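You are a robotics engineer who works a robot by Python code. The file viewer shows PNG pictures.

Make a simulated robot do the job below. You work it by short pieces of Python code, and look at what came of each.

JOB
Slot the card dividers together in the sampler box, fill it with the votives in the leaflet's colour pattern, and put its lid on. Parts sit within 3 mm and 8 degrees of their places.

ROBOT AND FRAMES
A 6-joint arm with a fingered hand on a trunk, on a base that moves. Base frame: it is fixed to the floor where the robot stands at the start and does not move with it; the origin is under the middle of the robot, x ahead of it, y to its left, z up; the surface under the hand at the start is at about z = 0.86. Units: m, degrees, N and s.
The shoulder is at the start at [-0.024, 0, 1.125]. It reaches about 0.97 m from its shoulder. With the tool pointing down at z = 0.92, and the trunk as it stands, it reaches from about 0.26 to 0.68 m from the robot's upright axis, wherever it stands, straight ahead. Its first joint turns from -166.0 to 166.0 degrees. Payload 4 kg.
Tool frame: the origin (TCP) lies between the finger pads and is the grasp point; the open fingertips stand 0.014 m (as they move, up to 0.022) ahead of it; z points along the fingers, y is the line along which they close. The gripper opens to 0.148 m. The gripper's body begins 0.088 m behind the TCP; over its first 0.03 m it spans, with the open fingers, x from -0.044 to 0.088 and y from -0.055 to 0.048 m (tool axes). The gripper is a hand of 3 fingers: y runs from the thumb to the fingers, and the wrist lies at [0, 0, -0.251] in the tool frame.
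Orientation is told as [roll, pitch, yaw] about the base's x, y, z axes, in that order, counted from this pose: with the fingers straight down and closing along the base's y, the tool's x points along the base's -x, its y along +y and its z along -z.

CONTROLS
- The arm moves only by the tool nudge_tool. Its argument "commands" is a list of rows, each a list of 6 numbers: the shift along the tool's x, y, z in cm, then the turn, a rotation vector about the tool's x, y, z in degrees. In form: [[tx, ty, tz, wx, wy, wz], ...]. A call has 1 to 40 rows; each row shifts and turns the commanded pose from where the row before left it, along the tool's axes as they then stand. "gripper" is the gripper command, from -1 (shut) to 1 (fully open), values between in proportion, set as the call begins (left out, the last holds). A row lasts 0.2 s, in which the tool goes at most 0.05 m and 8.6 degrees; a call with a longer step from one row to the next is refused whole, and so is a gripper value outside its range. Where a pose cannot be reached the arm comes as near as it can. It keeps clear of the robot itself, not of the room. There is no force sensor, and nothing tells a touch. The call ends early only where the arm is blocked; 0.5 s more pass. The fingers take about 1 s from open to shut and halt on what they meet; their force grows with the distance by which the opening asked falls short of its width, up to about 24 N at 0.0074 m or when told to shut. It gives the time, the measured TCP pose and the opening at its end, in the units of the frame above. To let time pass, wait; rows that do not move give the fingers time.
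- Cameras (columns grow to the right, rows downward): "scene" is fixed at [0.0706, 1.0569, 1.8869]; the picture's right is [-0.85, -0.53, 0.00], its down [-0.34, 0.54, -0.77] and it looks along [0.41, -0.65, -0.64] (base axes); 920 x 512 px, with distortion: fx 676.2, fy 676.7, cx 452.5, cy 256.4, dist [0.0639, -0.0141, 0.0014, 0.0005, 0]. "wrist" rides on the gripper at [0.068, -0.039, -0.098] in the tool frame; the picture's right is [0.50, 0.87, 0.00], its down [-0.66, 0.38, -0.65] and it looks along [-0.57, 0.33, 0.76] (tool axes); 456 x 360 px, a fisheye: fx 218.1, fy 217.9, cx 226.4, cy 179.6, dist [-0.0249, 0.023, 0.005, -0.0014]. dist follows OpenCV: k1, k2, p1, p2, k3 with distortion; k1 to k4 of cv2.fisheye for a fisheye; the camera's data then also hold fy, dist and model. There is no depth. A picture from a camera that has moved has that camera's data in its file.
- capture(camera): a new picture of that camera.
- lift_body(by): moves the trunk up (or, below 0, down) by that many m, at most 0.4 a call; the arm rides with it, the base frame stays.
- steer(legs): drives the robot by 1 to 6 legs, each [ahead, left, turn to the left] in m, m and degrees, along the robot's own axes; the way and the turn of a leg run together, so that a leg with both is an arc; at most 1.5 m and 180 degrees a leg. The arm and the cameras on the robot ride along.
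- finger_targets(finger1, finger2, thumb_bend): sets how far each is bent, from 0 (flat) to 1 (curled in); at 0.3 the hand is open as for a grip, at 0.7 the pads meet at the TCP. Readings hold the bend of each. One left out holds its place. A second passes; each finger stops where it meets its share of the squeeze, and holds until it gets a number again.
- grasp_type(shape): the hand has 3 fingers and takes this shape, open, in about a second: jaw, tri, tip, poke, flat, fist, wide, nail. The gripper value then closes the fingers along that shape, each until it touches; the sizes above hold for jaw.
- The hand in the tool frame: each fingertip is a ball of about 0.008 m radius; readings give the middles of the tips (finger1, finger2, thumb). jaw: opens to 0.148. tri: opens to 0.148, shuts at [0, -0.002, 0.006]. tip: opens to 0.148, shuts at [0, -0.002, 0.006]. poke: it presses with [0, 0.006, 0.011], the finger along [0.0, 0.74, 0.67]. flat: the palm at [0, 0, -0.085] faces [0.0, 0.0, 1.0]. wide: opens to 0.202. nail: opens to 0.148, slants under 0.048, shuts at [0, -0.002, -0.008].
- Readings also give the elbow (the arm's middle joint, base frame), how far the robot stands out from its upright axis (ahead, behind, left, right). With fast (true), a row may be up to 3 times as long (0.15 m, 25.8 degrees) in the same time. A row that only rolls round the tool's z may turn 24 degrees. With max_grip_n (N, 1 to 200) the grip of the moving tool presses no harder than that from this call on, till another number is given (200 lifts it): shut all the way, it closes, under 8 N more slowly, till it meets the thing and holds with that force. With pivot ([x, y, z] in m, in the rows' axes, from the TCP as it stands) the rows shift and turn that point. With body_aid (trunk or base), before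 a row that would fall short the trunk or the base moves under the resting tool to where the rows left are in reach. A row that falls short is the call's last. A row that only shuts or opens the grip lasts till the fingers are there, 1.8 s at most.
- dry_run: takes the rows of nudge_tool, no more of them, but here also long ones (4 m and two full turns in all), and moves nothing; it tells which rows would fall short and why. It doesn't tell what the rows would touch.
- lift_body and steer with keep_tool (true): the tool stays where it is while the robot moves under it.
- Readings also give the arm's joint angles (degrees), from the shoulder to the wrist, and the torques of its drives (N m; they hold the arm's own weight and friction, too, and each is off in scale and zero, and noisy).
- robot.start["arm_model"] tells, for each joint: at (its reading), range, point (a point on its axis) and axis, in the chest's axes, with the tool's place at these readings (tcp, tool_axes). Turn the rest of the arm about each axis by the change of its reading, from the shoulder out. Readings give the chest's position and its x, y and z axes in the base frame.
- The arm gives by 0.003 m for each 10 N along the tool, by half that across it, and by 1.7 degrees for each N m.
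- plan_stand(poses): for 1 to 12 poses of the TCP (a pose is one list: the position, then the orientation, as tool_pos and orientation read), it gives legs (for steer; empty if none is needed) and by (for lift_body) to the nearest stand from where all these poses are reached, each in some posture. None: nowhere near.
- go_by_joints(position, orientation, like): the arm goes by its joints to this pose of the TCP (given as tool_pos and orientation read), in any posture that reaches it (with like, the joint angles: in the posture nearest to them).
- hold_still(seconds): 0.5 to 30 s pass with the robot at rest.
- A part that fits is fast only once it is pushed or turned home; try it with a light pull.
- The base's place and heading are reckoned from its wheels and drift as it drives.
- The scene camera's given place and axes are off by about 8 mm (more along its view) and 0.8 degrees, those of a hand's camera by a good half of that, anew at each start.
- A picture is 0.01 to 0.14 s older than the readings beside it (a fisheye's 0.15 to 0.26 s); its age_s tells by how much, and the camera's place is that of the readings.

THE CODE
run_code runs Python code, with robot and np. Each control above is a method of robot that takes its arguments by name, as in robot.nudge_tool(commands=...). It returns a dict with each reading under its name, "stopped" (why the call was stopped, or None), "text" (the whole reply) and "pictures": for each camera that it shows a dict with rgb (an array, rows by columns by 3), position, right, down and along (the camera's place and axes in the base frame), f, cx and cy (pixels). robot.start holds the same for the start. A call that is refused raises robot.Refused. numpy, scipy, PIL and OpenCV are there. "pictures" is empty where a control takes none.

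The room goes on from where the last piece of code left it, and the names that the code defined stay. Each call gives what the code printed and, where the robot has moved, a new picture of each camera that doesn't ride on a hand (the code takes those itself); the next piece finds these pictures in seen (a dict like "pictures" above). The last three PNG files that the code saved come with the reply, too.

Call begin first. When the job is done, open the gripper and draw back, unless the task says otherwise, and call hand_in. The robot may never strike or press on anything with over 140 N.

Request:
begin()

```text
The code runs in /workdir/runs/start0.
clock: 0.0
tool_pos: [0.4058, 0.0168, 1.1588]
orientation: [0.0, 0.0, -0.1]
gripper_width: 0.1479
shape: jaw
bend: [0.3, 0.3, 0.3]
fingertips: [[0.0706, 0.0412, 0.0062], [-0.071, 0.0405, 0.0058], [0.0002, -0.0815, 0.0059]]
joint angles: [-2.5, 0.9, 0.0, 101.4, -0.4, 70.1, -87.4]
joint torques: [-0.22, -11.94, -1.08, -7.08, -0.09, 0.01, 0.1]
elbow: [0.0644, 0.0023, 1.4922]
trunk travel left (down, up): [-0.275, 0.042]
robot x, y, heading: [-0.0001, -0.0011, 0.1]
stands out: [0.489, 0.278, 0.351, 0.26]
chest position: [-0.055, -0.0007, 1.1293]
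chest axes: [[0.9912, 0.0, -0.1322], [0.0, 1.0, 0.0], [0.1322, 0.0, 0.9912]]
at 0 s; pictures: scene
```

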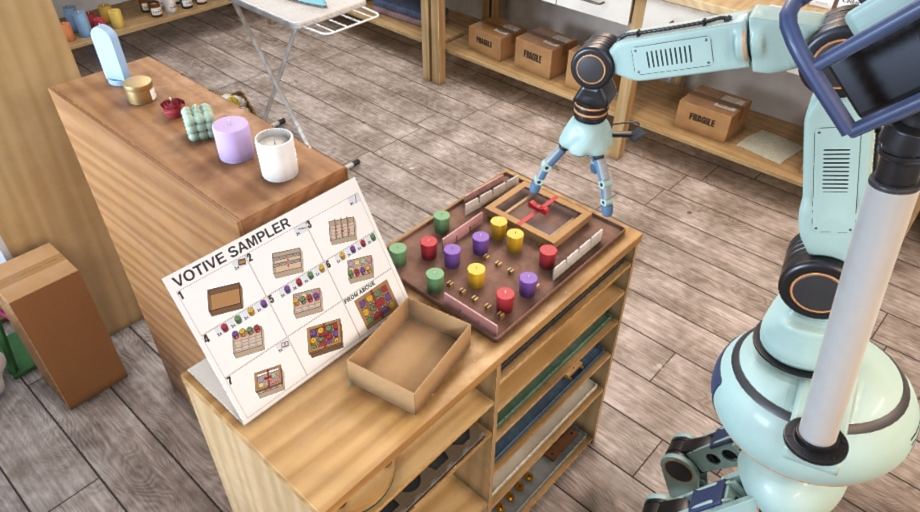

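```python
import numpy as np, cv2
from PIL import Image
print({k:(v if k!='pictures' else None) for k,v in robot.start.items()})
s=robot.capture(camera='scene'); w=robot.capture(camera='wrist')
for r,n in((s,'scene'),(w,'wrist')):
    p=r['pictures'][n]; print({k:v for k,v in p.items() if k!='rgb'})
S=s['pictures']['scene']['rgb']
Image.fromarray(S).crop((150,160,660,450)).resize((1530,870),Image.LANCZOS).save('a.png')
Image.fromarray(w['pictures']['wrist']['rgb']).resize((1368,1080),Image.LANCZOS).save('b.png')
```

```text
{'stopped': None, 'text': 'clock: 0.0\ntool_pos: [0.4058, 0.0168, 1.1588]\norientation: [0.0, 0.0, -0.1]\ngripper_width: 0.1479\nshape: jaw\nbend: [0.3, 0.3, 0.3]\nfingertips: [[0.0706, 0.0412, 0.0062], [-0.071, 0.0405, 0.0058], [0.0002, -0.0815, 0.0059]]\njoint angles: [-2.5, 0.9, 0.0, 101.4, -0.4, 70.1, -87.4]\njoint torques: [-0.22, -11.94, -1.08, -7.08, -0.09, 0.01, 0.1]\nelbow: [0.0644, 0.0023, 1.4922]\ntrunk travel left (down, up): [-0.275, 0.042]\nrobot x, y, heading: [-0.0001, -0.0011, 0.1]\nstands out: [0.489, 0.278, 0.351, 0.26]\nchest position: [-0.055, -0.0007, 1.1293]\nchest axes: [[0.9912, 0.0, -0.1322], [0.0, 1.0, 0.0], [0.1322, 0.0, 0.9912]]', 'clock': 0.0, 'tool_pos': [0.4058, 0.0168, 1.1588], 'orientation': [0.0, 0.0, -0.1], 'gripper_width': 0.1479, 'shape': 'jaw', 'bend': [0.3, 0.3, 0.3], 'fingertips': [[0.0706, 0.0412, 0.0062], [-0.071, 0.0405, 0.0058], [0.0002, -0.0815, 0.0059]], 'joint angles': [-2.5, 0.9, 0.0, 101.4, -0.4, 70.1, -87.4], 'joint torques': [-0.22, -11.94, -1.08, -7.08, -0.09, 0.01, 0.1], 'elbow': [0.0644, 0.0023, 1.4922], 'trunk travel left (down, up)': [-0.275, 0.042], 'robot x, y, heading': [-0.0001, -0.0011, 0.1], 'stands out': [0.489, 0.278, 0.351, 0.26], 'chest position': [-0.055, -0.0007, 1.1293], 'chest axes':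 [[0.9912, 0.0, -0.1322], [0.0, 1.0, 0.0], [0.1322, 0.0, 0.9912]], 'pictures': None, 'arm_model': {'at': [-2.54, 0.85, 0.0, 101.39, -0.36, 70.14, -87.36], 'range': [[-164.0, 164.0], [-84.0, 118.0], [0.0, 0.0], [2.0, 147.0], [-164.0, 164.0], [-115.0, 115.0], [-172.0, 172.0]], 'point': [[0.03, 0.0, -0.1675], [0.03, 0.0, 0.0], [0.0317, 0.0001, 0.1123], [0.0736, 0.0019, 0.3738], [0.1896, 0.0071, 0.3875], [0.419, 0.0173, 0.3376], [0.4283, 0.0173, 0.2683]], 'axis': [[0.0, 0.0, -1.0], [-0.0443, 0.999, 0.0], [0.0, 0.0, 0.0], [-0.0443, 0.999, 0.0], [0.9763, 0.0433, -0.2121], [-0.0456, 0.9989, -0.0061], [0.1327, 0.0, -0.9912]], 'slides': [False, False, False, False, False, False, False], 'tcp': [0.4523, 0.0173, 0.0892], 'tool_axes': [[-0.9912, 0.0, -0.1327], [0.0, 1.0, 0.0], [0.1327, 0.0, -0.9912]]}}
{'position': array([0.0706, 1.0569, 1.8869]), 'right': array([-0.8486, -0.5291,  0.    ]), 'down': array([-0.3367,  0.5401, -0.7713]), 'along': array([ 0.4081, -0.6546, -0.6364]), 'f': 676.2, 'cx': 452.5, 'cy': 256.4, 'fy': 676.7, 'dist': array([ 0.0639, -0.0141,  0.0014,  0.0005,  0.    ]), 'model': 'radial', 'age_s': 0.045}
{'position': array([ 0.3371, -0.0231,  1.2567]), 'right': array([-0.5  ,  0.866, -0.001]), 'down': array([0.6553, 0.379 , 0.6534]), 'along': array([ 0.5663,  0.326 , -0.757 ]), 'f': 218.1, 'cx': 226.4, 'cy': 179.6, 'fy': 217.9, 'dist': array([-0.0249,  0.023 ,  0.005 , -0.0014]), 'model': 'fisheye', 'age_s': 0.195}
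at 0 s; pictures: a.png, b.png
```

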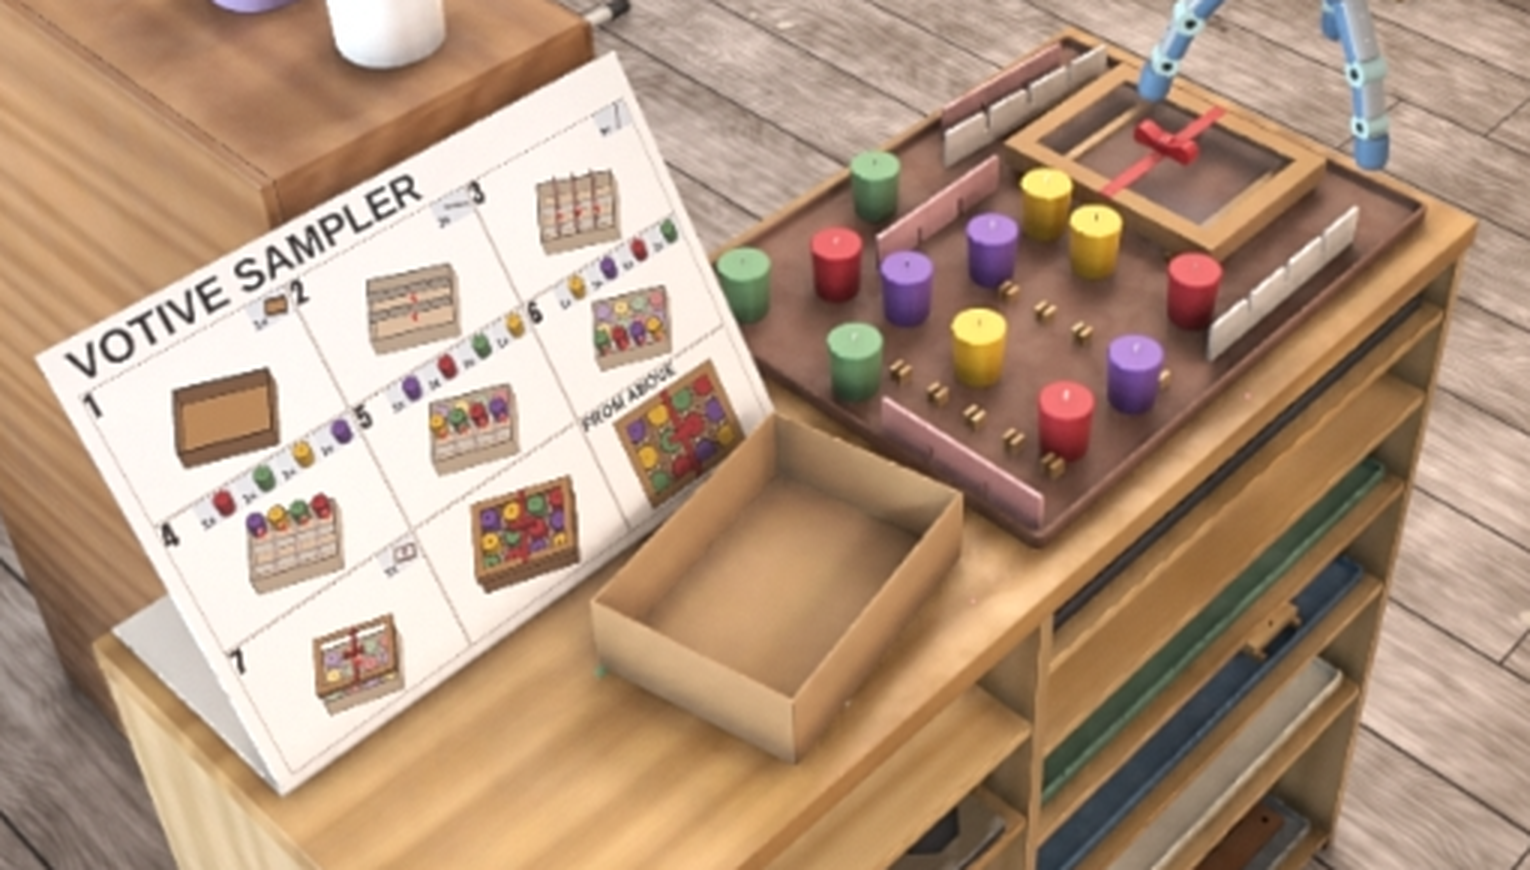

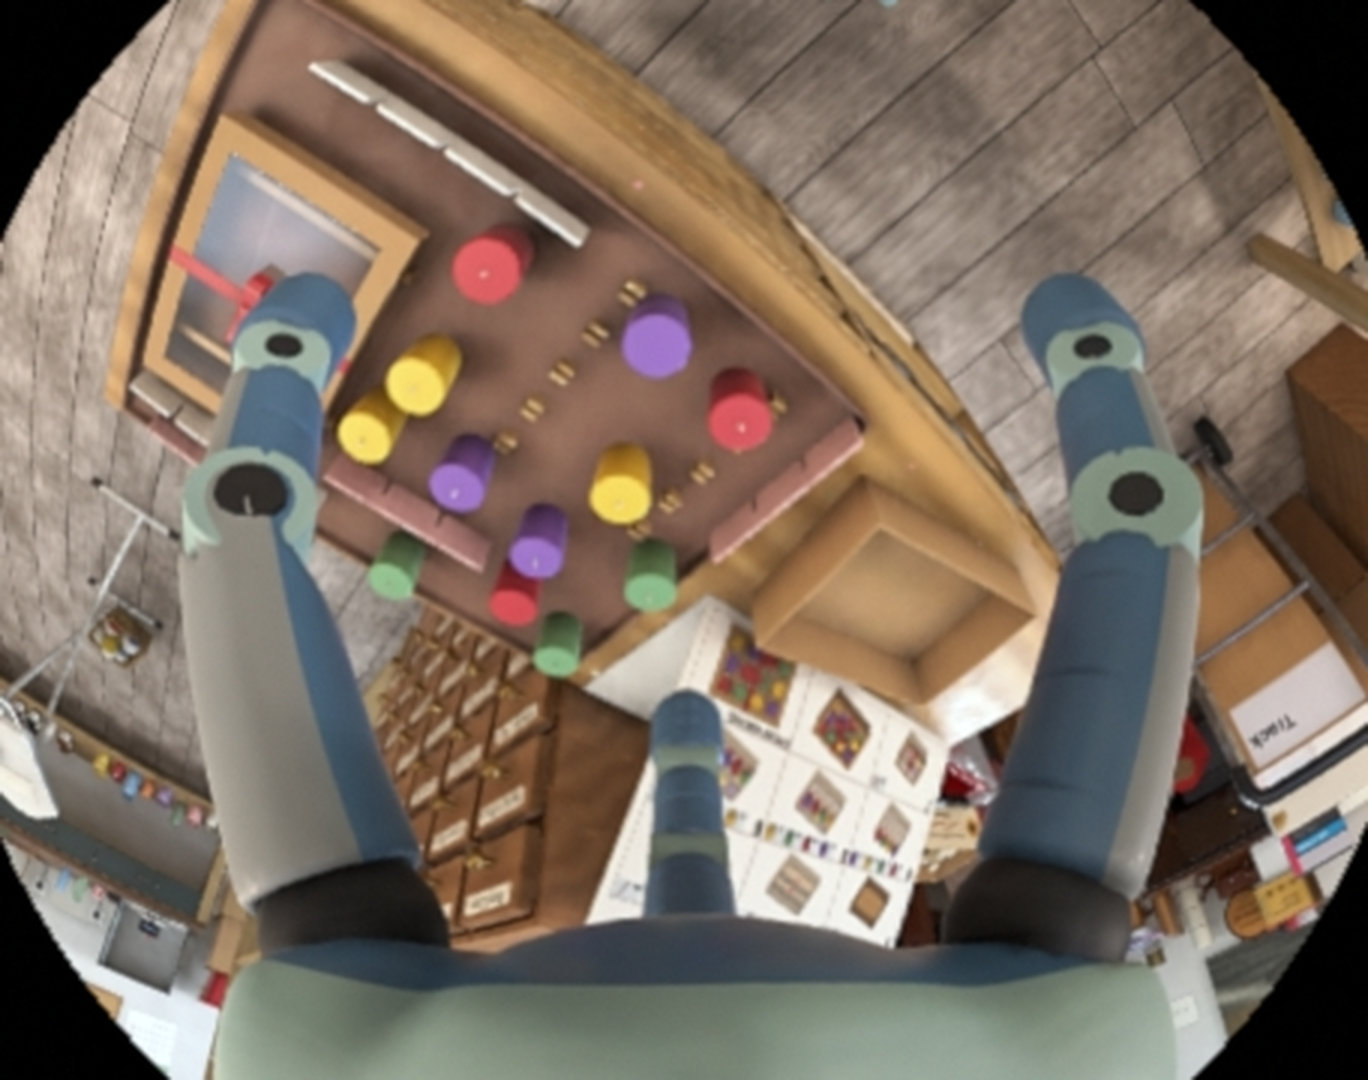

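```python
lib = r'''
import numpy as np, cv2, time
from PIL import Image, ImageDraw
from scipy.spatial.transform import Rotation as Rot
R0=np.diag([-1.,1.,-1.])
def ori2R(o): return Rot.from_euler('xyz',o,degrees=True).as_matrix()@R0
def R2ori(R): return Rot.from_matrix(R@R0.T).as_euler('xyz',degrees=True)
def camR(p):
    M=np.array([p['right'],p['down'],p['along']]).T
    u,s,vt=np.linalg.svd(M); return u@vt
def Kof(p): return np.array([[p['f'],0,p['cx']],[0,p['fy'],p['cy']],[0,0,1.]])
def proj(p,X):
    X=np.atleast_2d(np.array(X,float)); Xc=(X-p['position'])@camR(p)
    d=p['dist']
    if p['model']=='fisheye':
        r=np.hypot(Xc[:,0],Xc[:,1]); th=np.arctan2(r,Xc[:,2])
        td=th*(1+d[0]*th**2+d[1]*th**4+d[2]*th**6+d[3]*th**8)
        s=td/np.maximum(r,1e-12)
        return np.c_[p['f']*Xc[:,0]*s+p['cx'],p['fy']*Xc[:,1]*s+p['cy']]
    x=Xc[:,0]/Xc[:,2]; y=Xc[:,1]/Xc[:,2]; r2=x*x+y*y
    k=1+d[0]*r2+d[1]*r2**2+d[4]*r2**3
    xd=x*k+2*d[2]*x*y+d[3]*(r2+2*x*x); yd=y*k+d[2]*(r2+2*y*y)+2*d[3]*x*y
    return np.c_[p['f']*xd+p['cx'],p['fy']*yd+p['cy']]
def ray(p,uv):
    uv=np.atleast_2d(np.array(uv,float)); d=p['dist']
    if p['model']=='fisheye':
        x=(uv[:,0]-p['cx'])/p['f']; y=(uv[:,1]-p['cy'])/p['fy']; td=np.hypot(x,y); th=td.copy()
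        for i in range(20): th=td/(1+d[0]*th**2+d[1]*th**4+d[2]*th**6+d[3]*th**8)
        s=np.sin(th)/np.maximum(td,1e-12); v=np.c_[x*s,y*s,np.cos(th)]
    else:
        n=cv2.undistortPoints(uv.reshape(-1,1,2),Kof(p),np.array(d)).reshape(-1,2); v=np.c_[n,np.ones(len(n))]
        v/=np.linalg.norm(v,axis=1)[:,None]
    return v@camR(p).T
def onz(p,uv,z):
    v=ray(p,uv); t=(z-p['position'][2])/v[:,2]; return p['position']+v*t[:,None]
def tri(obs):
    A=np.zeros((3,3));b=np.zeros(3)
    for p,uv in obs:
        v=ray(p,uv)[0]; M=np.eye(3)-np.outer(v,v); A+=M; b+=M@p['position']
    X=np.linalg.solve(A,b); return X,[np.round(proj(p,X)[0]-uv,1).tolist() for p,uv in obs]
def ortho(p,x0,x1,y0,y1,z,res=0.0005):
    # picture up = +x, picture left = +y
    xs=np.arange(x1,x0,-res); ys=np.arange(y1,y0,-res)
    Y,X=np.meshgrid(ys,xs); P=np.c_[X.ravel(),Y.ravel(),np.full(X.size,z)]
    uv=proj(p,P).astype(np.float32)
    return cv2.remap(p['rgb'],uv[:,0].reshape(X.shape),uv[:,1].reshape(X.shape),cv2.INTER_CUBIC)
def gridon(im,x0,x1,y0,y1,res,step=0.05):
    im=np.ascontiguousarray(im.copy())
    for x in np.arange(np.ceil(x0/step)*step,x1,step):
        r=int(round((x1-x)/res)); cv2.line(im,(0,r),(im.shape[1],r),(0,255,255),1); cv2.putText(im,'%.2f'%x,(2,r-2),0,0.45,(0,0,255),1)
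    for y in np.arange(np.ceil(y0/step)*step,y1,step):
        c=int(round((y1-y)/res)); cv2.line(im,(c,0),(c,im.shape[0]),(0,255,255),1); cv2.putText(im,'%.2f'%y,(c+2,12),0,0.45,(0,0,255),1)
    return im
def save(im,n,s=1):
    I=Image.fromarray(im)
    if s!=1: I=I.resize((int(I.width*s),int(I.height*s)),Image.BICUBIC)
    I.save(n)
def persp(p,target,up,fov=60,n=900):
    a=np.array(target,float)-p['position']; a/=np.linalg.norm(a); r=np.cross(a,up); r/=np.linalg.norm(r); d=np.cross(a,r)
    f=n/2/np.tan(np.radians(fov/2)); u,v=np.meshgrid(np.arange(n)-n/2,np.arange(n)-n/2)
    P=p['position']+a+u.reshape(-1,1)/f*r+v.reshape(-1,1)/f*d
    uv=proj(p,P).astype(np.float32)
    return cv2.remap(p['rgb'],uv[:,0].reshape(n,n),uv[:,1].reshape(n,n),cv2.INTER_CUBIC)
np.set_printoptions(precision=4,suppress=True,linewidth=160)
'''
open('lib.py','w').write(lib); exec(lib)
sc0=s['pictures']['scene']; w0=w['pictures']['wrist']
im=ortho(sc0,0.25,0.85,-0.4,0.65,0.86,0.00075); save(gridon(im,0.25,0.85,-0.4,0.65,0.00075,0.1),'a.png')
im=ortho(w0,0.25,0.85,-0.4,0.65,0.86,0.00075); save(gridon(im,0.25,0.85,-0.4,0.65,0.00075,0.1),'b.png')
import os; print(os.getcwd())
```

```text
/workdir/runs/start0
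at 0 s; pictures: a.png, b.png
```

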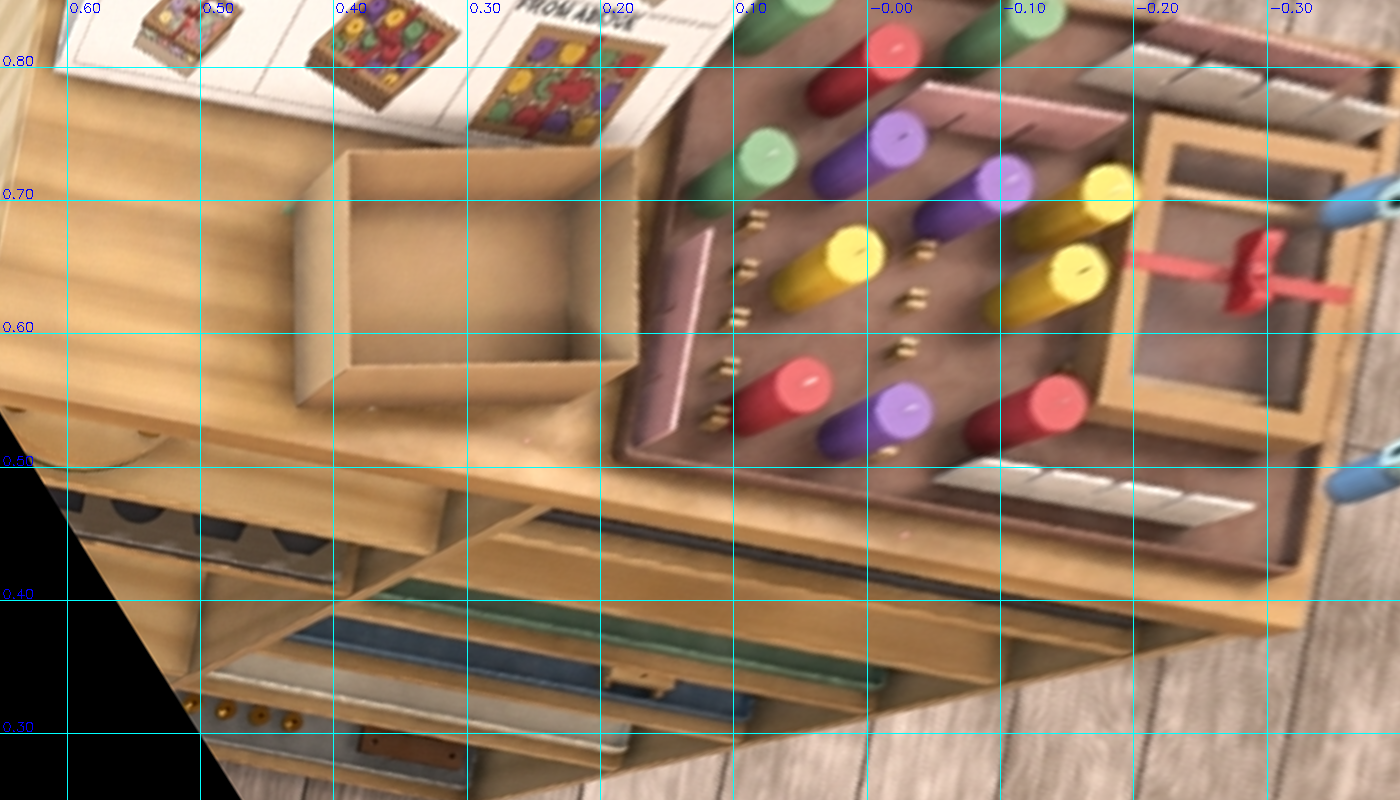

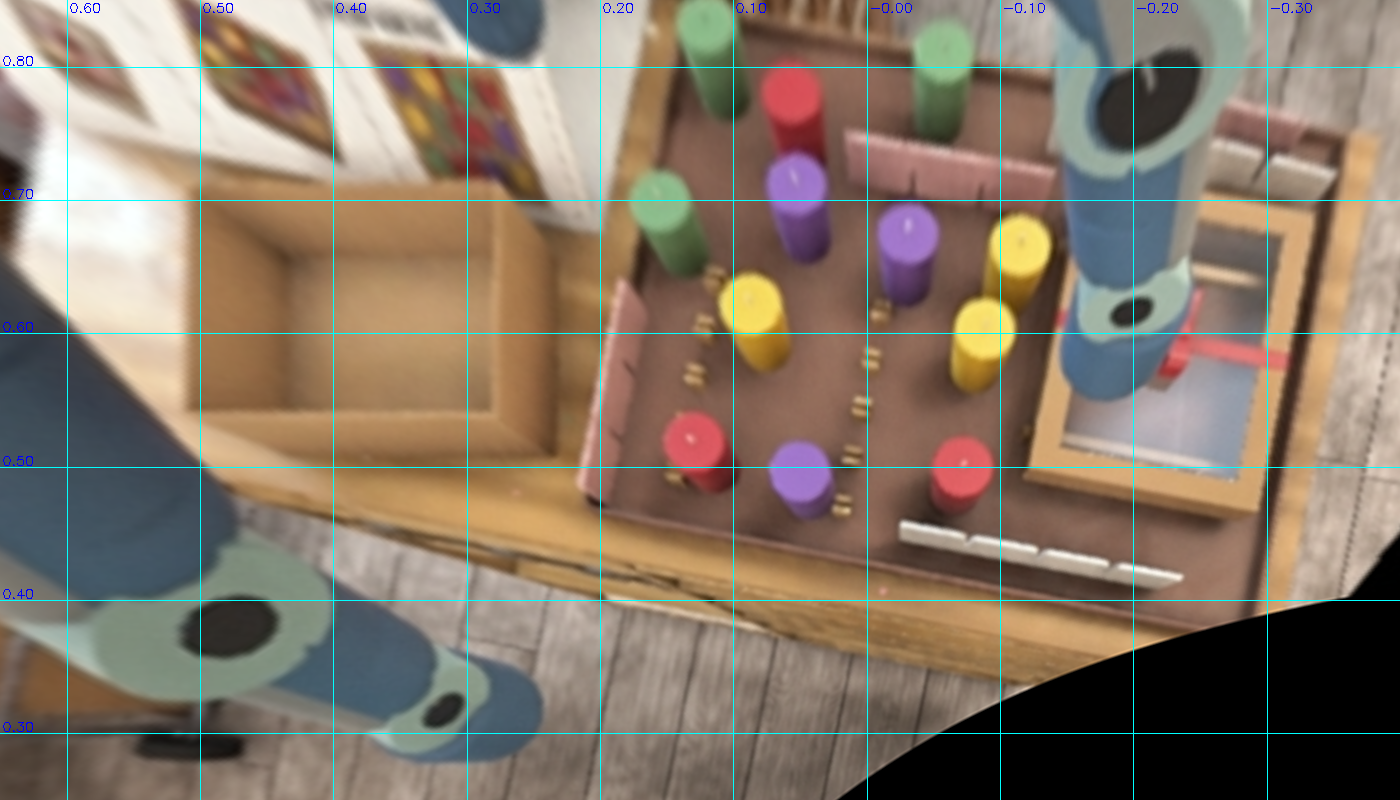

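```python
lib2 = r'''
ST={'r':None}
LOG=[]
def upd(r):
    ST['r']=r
    if r.get('stopped'): print('STOPPED:',r['stopped'])
    return r
def cur():
    r=ST['r']; return np.array(r['tool_pos'],float),ori2R(r['orientation'])
def rows_to(p0,Ra,p1,Rb,step=0.04,astep=7.5,nmin=1):
    rv=Rot.from_matrix(Ra.T@Rb).as_rotvec(); d=np.array(p1)-p0
    n=max(nmin,int(np.ceil(np.linalg.norm(d)/step-1e-9)),int(np.ceil(np.degrees(np.linalg.norm(rv))/astep-1e-9)))
    rows=[]
    for i in range(n):
        Ri=Ra@Rot.from_rotvec(rv*i/n).as_matrix()
        rows.append([float(v) for v in np.r_[Ri.T@d/n*100,np.degrees(rv)/n]])
    return rows
def show(r=None):
    r=r or ST['r']; print('t',r['clock'],'pos',r['tool_pos'],'ori',r['orientation'],'w',r['gripper_width'],'bend',r['bend'],'q',r['joint angles'])
VIEWS=[]
def snap(tag='',wait=True):
    r=robot.capture(camera='wrist'); p=dict(r['pictures']['wrist']); 
    rr=r if 'tool_pos' in r else ST['r']
    p['tp']=np.array(rr['tool_pos'],float); p['tR']=ori2R(rr['orientation']); p['tag']=tag; p['tips']=np.array(rr['fingertips']); p['base']=rr['robot x, y, heading']; p['q']=rr['joint angles']
    VIEWS.append(p); return p
'''
open('lib2.py','w').write(lib2); exec(lib2)
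print(w.keys())
upd(robot.start)
r=upd(robot.finger_targets(finger1=0.0,finger2=0.0,thumb_bend=0.0)); print(r['text'])
p0,Ra=cur()
r=upd(robot.nudge_tool(commands=rows_to(p0,Ra,p0+[0.05,0.0,0.0],Ra))); print(r['text'])
for i in range(3):
    r=upd(robot.nudge_tool(commands=[[0]*6])); show()
p=snap(); save(p['rgb'],'a.png',3)
```

```text
dict_keys(['stopped', 'text', 'taken', 'pictures'])
clock: 1.1
tool_pos: [0.4059, 0.0169, 1.1588]
orientation: [0.0, 0.0, -0.1]
gripper_width: 0.1804
shape: fingers
bend: [0.0, 0.0, 0.01]
fingertips: [[0.0978, 0.0573, -0.0142], [-0.0982, 0.0566, -0.0146], [0.0001, -0.1116, -0.0138]]
joint angles: [-2.5, 0.9, 0.0, 101.4, -0.4, 70.1, -87.4]
joint torques: [-0.11, -11.69, -0.98, -7.13, -0.12, -0.05, 0.12]
elbow: [0.0644, 0.0023, 1.4922]
trunk travel left (down, up): [-0.275, 0.042]
robot x, y, heading: [-0.0001, -0.0011, 0.1]
stands out: [0.518, 0.278, 0.351, 0.26]
chest position: [-0.055, -0.0007, 1.1293]
chest axes: [[0.9912, 0.0, -0.1322], [0.0, 1.0, 0.0], [0.1322, 0.0, 0.9912]]
clock: 2.0
tool_pos: [0.4571, 0.0165, 1.1595]
orientation: [0.0, 0.1, -0.1]
gripper_width: 0.1813
shape: fingers
bend: [0.0, 0.0, 0.01]
fingertips: [[0.0984, 0.0579, -0.0162], [-0.0985, 0.0574, -0.016], [0.0001, -0.1116, -0.0138]]
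joint angles: [-2.2, 8.6, 0.0, 91.0, -0.3, 72.9, -87.7]
joint torques: [-0.36, -14.14, -0.93, -6.94, -0.07, -0.1, 0.15]
elbow: [0.118, 0.0045, 1.4766]
joints allow a turn about the tool's z of: [260.0, -80.0]
trunk travel left (down, up): [-0.275, 0.042]
robot x, y, heading: [-0.0001, -0.0011, 0.1]
stands out: [0.57, 0.278, 0.351, 0.26]
chest position: [-0.055, -0.0007, 1.1293]
chest axes: [[0.9912, 0.0, -0.1322], [0.0, 1.0, 0.0], [0.1322, 0.0, 0.9912]]
t 2.3 pos [0.457, 0.0166, 1.1595] ori [0.0, 0.0, -0.1] w 0.18 bend [0.0, 0.0, 0.01] q [-2.2, 8.5, 0.0, 91.2, -0.3, 72.7, -87.7]
t 2.6 pos [0.4568, 0.0166, 1.1596] ori [0.0, 0.0, -0.1] w 0.1799 bend [0.0, 0.0, 0.01] q [-2.2, 8.5, 0.0, 91.2, -0.3, 72.7, -87.7]
t 2.9 pos [0.4569, 0.0166, 1.1596] ori [0.0, 0.0, -0.1] w 0.1799 bend [0.0, 0.0, 0.01] q [-2.2, 8.5, 0.0, 91.2, -0.3, 72.7, -87.7]
at 3 s; pictures: scene, a.png
```

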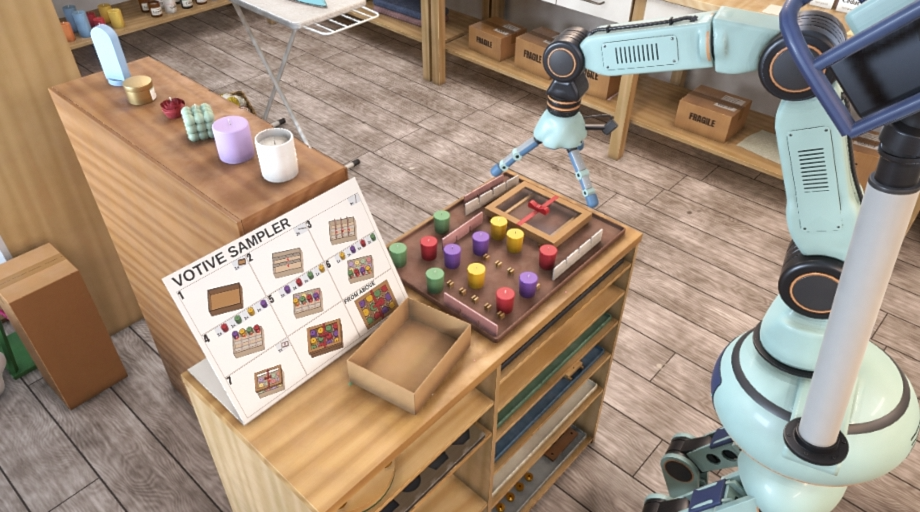

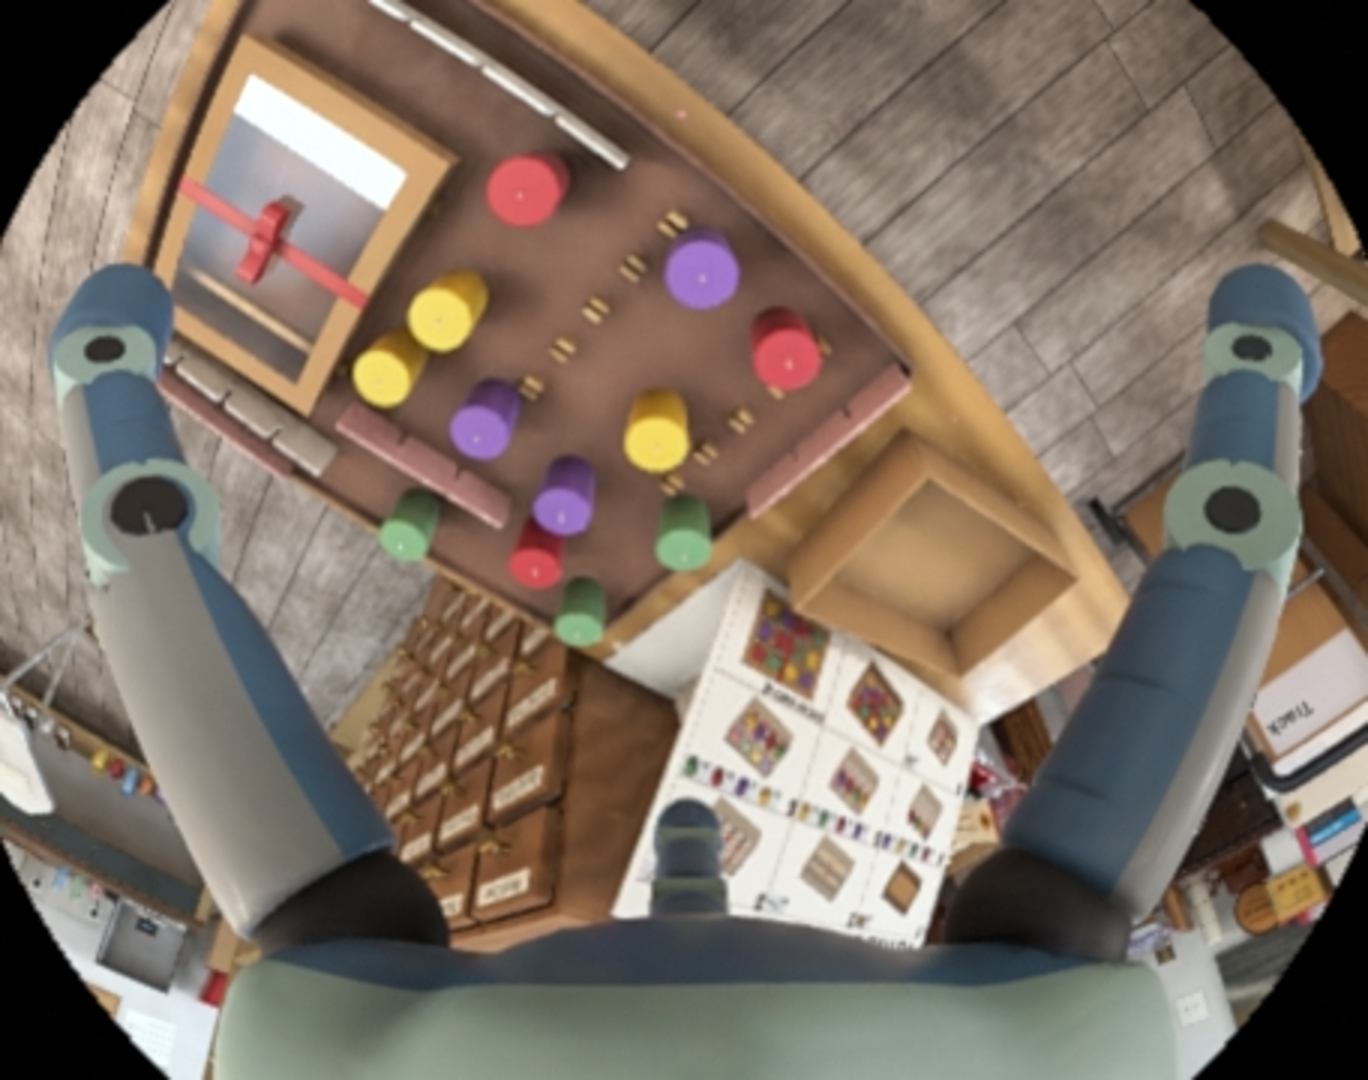

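```python
def settle(n=2):
    return upd(robot.nudge_tool(commands=[[0]*6]*n))
def goto(p1,R1=None,step=0.04,astep=7.5,tail=0,**kw):
    p0,Ra=cur(); R1=Ra if R1 is None else R1
    rows=rows_to(p0,Ra,np.array(p1,float),R1,step,astep)+[[0]*6]*tail
    r=None
    for i in range(0,len(rows),40):
        r=upd(robot.nudge_tool(commands=rows[i:i+40],**kw))
        if r['stopped']: break
    return r
r=goto([0.2,0.0,1.25]); print(r['text'])
P=[[0.6,0.35,0.90,0,0,0],[0.67,0.44,0.90,0,0,0],[0.78,0.10,0.90,0,0,0],[0.74,-0.26,0.9,0,0,0],[0.44,-0.13,0.9,0,0,0]]
print(robot.plan_stand(poses=P)['text'])
print(robot.plan_stand(poses=P[:2])['text'])
print(robot.plan_stand(poses=P[2:3])['text'])
```

```text
clock: 4.8
tool_pos: [0.2007, 0.0019, 1.2476]
orientation: [0.1, -0.4, 0.0]
gripper_width: 0.1799
shape: fingers
bend: [0.0, 0.0, 0.01]
fingertips: [[0.0974, 0.0576, -0.014], [-0.0983, 0.0569, -0.0143], [0.0001, -0.1116, -0.0138]]
joint angles: [-0.6, -32.7, 0.0, 118.4, -0.1, 86.4, -89.4]
joint torques: [-0.39, -0.55, -1.13, -7.75, -0.2, 0.05, 0.12]
elbow: [-0.1504, -0.0018, 1.4804]
joints allow a turn about the tool's z of: [260.0, -80.0]
trunk travel left (down, up): [-0.275, 0.042]
robot x, y, heading: [-0.0001, -0.0011, 0.1]
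stands out: [0.311, 0.278, 0.351, 0.26]
chest position: [-0.0551, -0.0007, 1.1293]
chest axes: [[0.9912, 0.0, -0.1322], [0.0, 1.0, 0.0], [0.1322, 0.0, 0.9912]]
legs: None
by: None
legs: [[0.15, 0.225, 0.0]]
by: 0.0
legs: [[0.15, 0.15, 0.0]]
by: 0.0
at 5 s; pictures: scene
```

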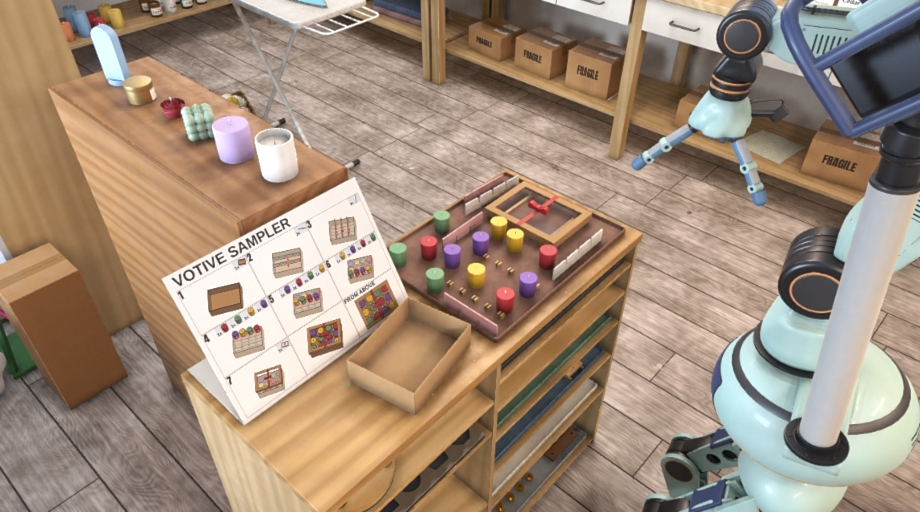

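```python
r=upd(robot.grasp_type(shape='jaw')); r=upd(robot.nudge_tool(commands=[[0]*6]*3,gripper=-0.9)); show(); print(r['stands out'])
for by in (-0.08,-0.08,-0.08):
    r=upd(robot.lift_body(by=by,keep_tool=False)); show(); print(r['chest position'],r['chest axes'][0],r['stands out'],r['trunk travel left (down, up)'])
r=upd(robot.lift_body(by=0.24)); show(); print(r['chest position'],r['chest axes'][0],r['stands out'],r['trunk travel left (down, up)'])
```

```text
t 9.2 pos [0.1997, 0.0019, 1.2477] ori [-0.1, 0.0, 0.0] w 0.0072 bend [0.68, 0.68, 0.68] q [-0.6, -32.4, 0.0, 118.2, -0.1, 86.6, -89.4]
[0.26, 0.278, 0.351, 0.26]
t 10.8 pos [0.2002, 0.0009, 1.1688] ori [0.0, 0.3, 0.0] w 0.0072 bend [0.68, 0.68, 0.68] q [-0.2, -33.2, 0.0, 116.6, 0.0, 86.4, -89.8]
[-0.0661, -0.0001, 1.0495] [0.9835, 0.0, -0.1807] [0.26, 0.309, 0.351, 0.26] [-0.195, 0.122]
t 12.3 pos [0.1982, 0.0001, 1.0891] ori [0.0, 0.2, 0.0] w 0.0072 bend [0.68, 0.68, 0.68] q [-0.2, -35.4, 0.0, 117.5, -0.1, 86.0, -89.7]
[-0.0643, 0.0005, 0.9745] [0.978, 0.0, -0.2086] [0.26, 0.317, 0.351, 0.26] [-0.115, 0.202]
t 13.8 pos [0.2, 0.0009, 1.01] ori [0.0, 0.0, 0.0] w 0.0072 bend [0.68, 0.68, 0.68] q [-0.4, -39.9, 0.0, 117.7, -0.1, 88.3, -89.6]
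[-0.0478, 0.0001, 0.8866] [0.9707, 0.0, -0.2404] [0.26, 0.312, 0.351, 0.26] [-0.035, 0.282]
t 17.3 pos [0.197, -0.0, 1.2479] ori [0.0, 0.1, 0.0] w 0.0072 bend [0.68, 0.68, 0.68] q [0.0, -32.5, 0.0, 117.6, 0.0, 87.2, -90.0]
[-0.0568, -0.0005, 1.1272] [0.9909, 0.0, -0.1344] [0.26, 0.281, 0.351, 0.26] [-0.275, 0.042]
at 17 s; pictures: scene
```

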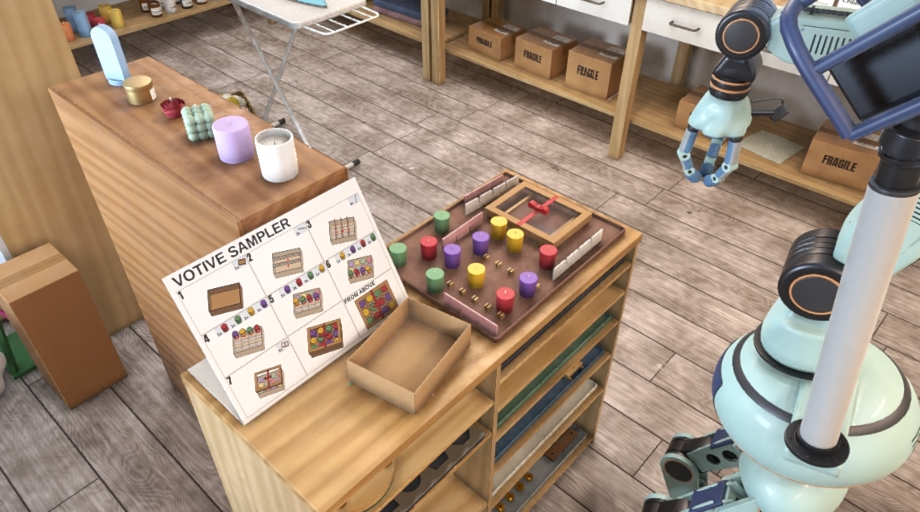

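```python
def Ryaw(y,pitch=0,roll=0): return ori2R([roll,pitch,y])
def snap(tag=''):
    r=robot.capture(camera='wrist'); p=dict(r['pictures']['wrist']); rr=ST['r']
    p['tp']=np.array(rr['tool_pos'],float); p['tR']=ori2R(rr['orientation']); p['tag']=tag; p['tips']=np.array(rr['fingertips']); p['base']=rr['robot x, y, heading']; p['q']=rr['joint angles']
    VIEWS.append(p); return p
def look(pos,R,tag=''):
    goto(pos,R); upd(robot.hold_still(seconds=0.6)); p=snap(tag)
    e=np.array(ST['r']['tool_pos'])-pos; er=np.degrees(Rot.from_matrix(cur()[1]@R.T).as_rotvec())
    print(len(VIEWS)-1,tag,'err mm',np.round(e*1000,1),'deg',np.round(er,1),'q',ST['r']['joint angles']); return p
def sheet(ps,n,cols=3,s=1):
    ims=[p['rgb'] if isinstance(p,dict) else p for p in ps]
    while len(ims)%cols: ims.append(np.zeros_like(ims[0]))
    save(np.vstack([np.hstack(ims[i:i+cols]) for i in range(0,len(ims),cols)]),n,s)
upd(robot.finger_targets(finger1=0.0,finger2=0.0,thumb_bend=0.0))
goto([0.42,0,1.15])
VIEWS.clear()
for pos,yaw in [([0.45,0.0,1.08],0),([0.48,-0.12,1.05],-30),([0.50,-0.05,1.03],40),([0.52,0.10,1.03],-30),([0.52,0.12,1.05],-80),([0.60,0.10,1.05],-130),([0.62,0.0,1.05],-180),([0.62,-0.05,1.05],-230),([0.58,0.0,1.02],-120)]:
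    look(np.array(pos),Ryaw(yaw),'A')
sheet(VIEWS,'a.png')
```

```text
0 A err mm [3.6 1.8 3.9] deg [-0.2 -0.5 -0. ] q [-0.4, 10.6, 0.0, 99.9, -0.2, 61.2, -89.5]
1 A err mm [-0.3  1.6 -3.3] deg [ 0.  -0.1 -0.1] q [14.0, 19.0, 0.0, 93.9, 2.3, 59.6, -75.0]
2 A err mm [-1.3 -2.7  0.8] deg [ 0.2  0.3 -0. ] q [6.1, 21.1, 0.0, 93.1, 1.2, 58.3, -136.7]
3 A err mm [-1.1 -1.  -0.1] deg [-0.2 -0.1  0.1] q [-11.0, 24.8, 0.0, 87.0, -1.9, 60.5, -48.2]
4 A err mm [0.5 1.5 1.2] deg [-0.1  0.1  0.2] q [-13.2, 24.6, 0.0, 83.8, -1.9, 64.1, 3.7]
5 A err mm [-0.3  1.8 -2. ] deg [ 0.4 -0.2 -0.1] q [-9.4, 36.9, 0.0, 62.0, -1.0, 73.2, 49.7]
6 A err mm [ 0.  -2.9  0.6] deg [ 0.   0.1 -0. ] q [0.2, 39.4, 0.0, 57.1, 0.1, 75.9, 89.8]
7 A err mm [0.4 2.2 0.1] deg [ 0.1 -0.1 -0.1] q [4.5, 39.8, 0.0, 56.2, 0.7, 76.2, 135.4]
8 A err mm [-1.  -2.   1.1] deg [-0.3  0.1 -0.2] q [0.0, 33.1, 0.0, 73.6, -0.2, 65.6, 30.3]
at 44 s; pictures: scene, a.png
```

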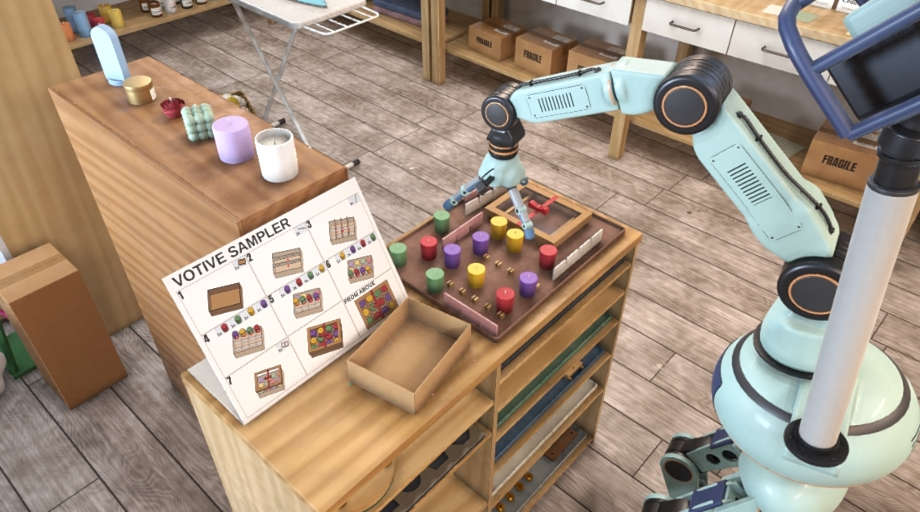

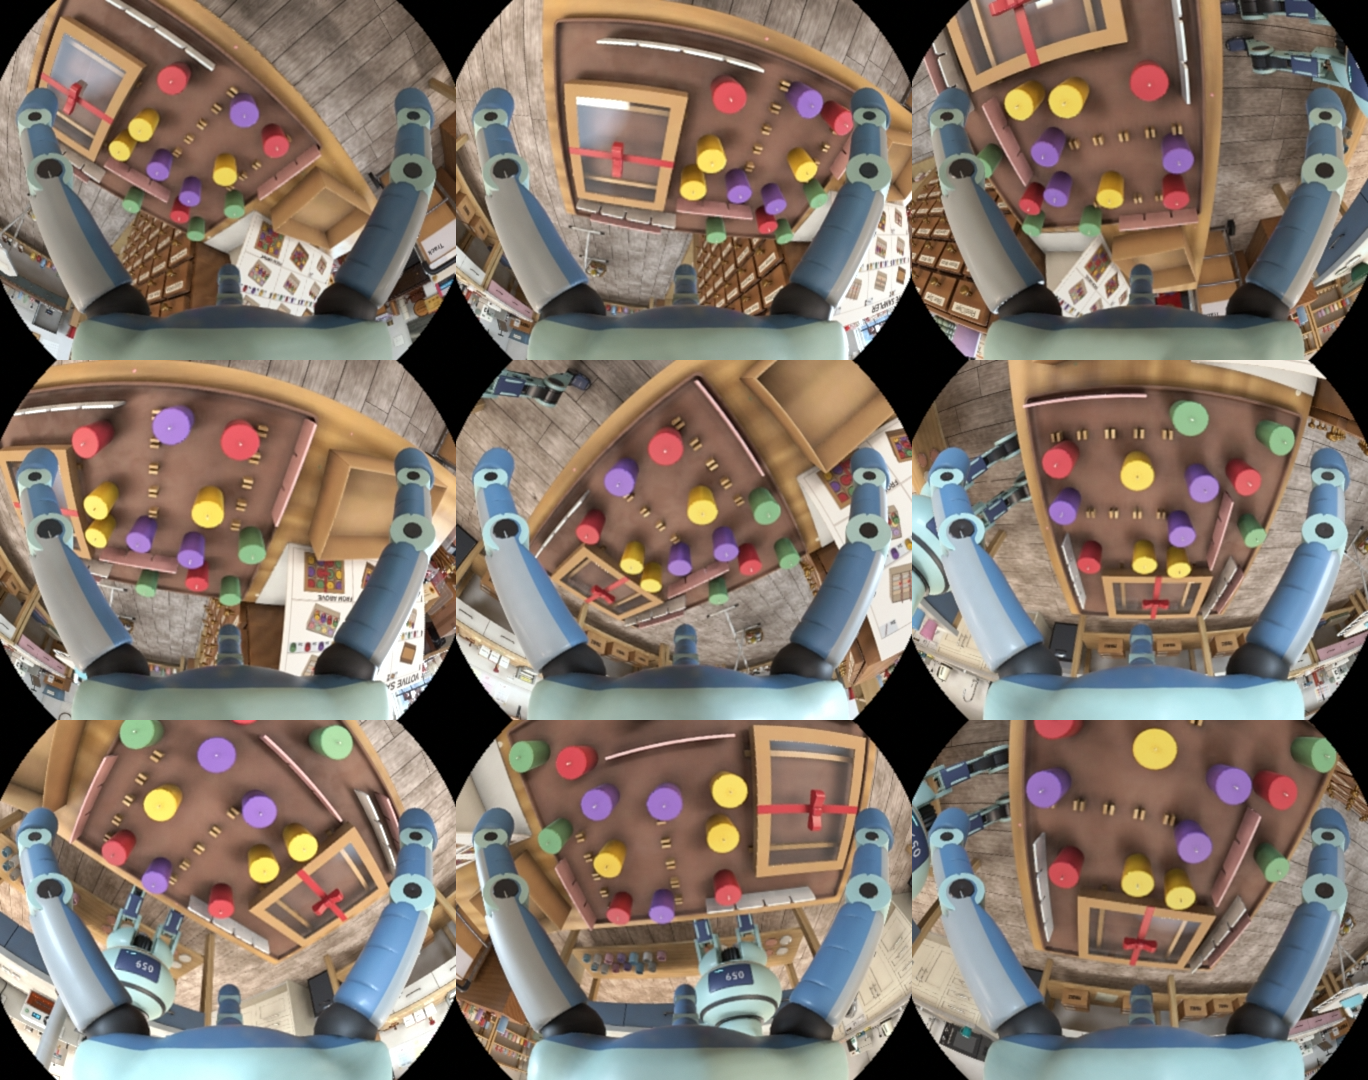

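```python
ims=[]
for z in (0.90,0.915):
    for i in (0,6):
        ims.append(gridon(ortho(VIEWS[i],0.38,0.84,-0.34,0.26,z,0.00085),0.38,0.84,-0.34,0.26,0.00085,0.05))
sheet(ims,'a.png',2)
```

```text
at 44 s; pictures: a.png
```

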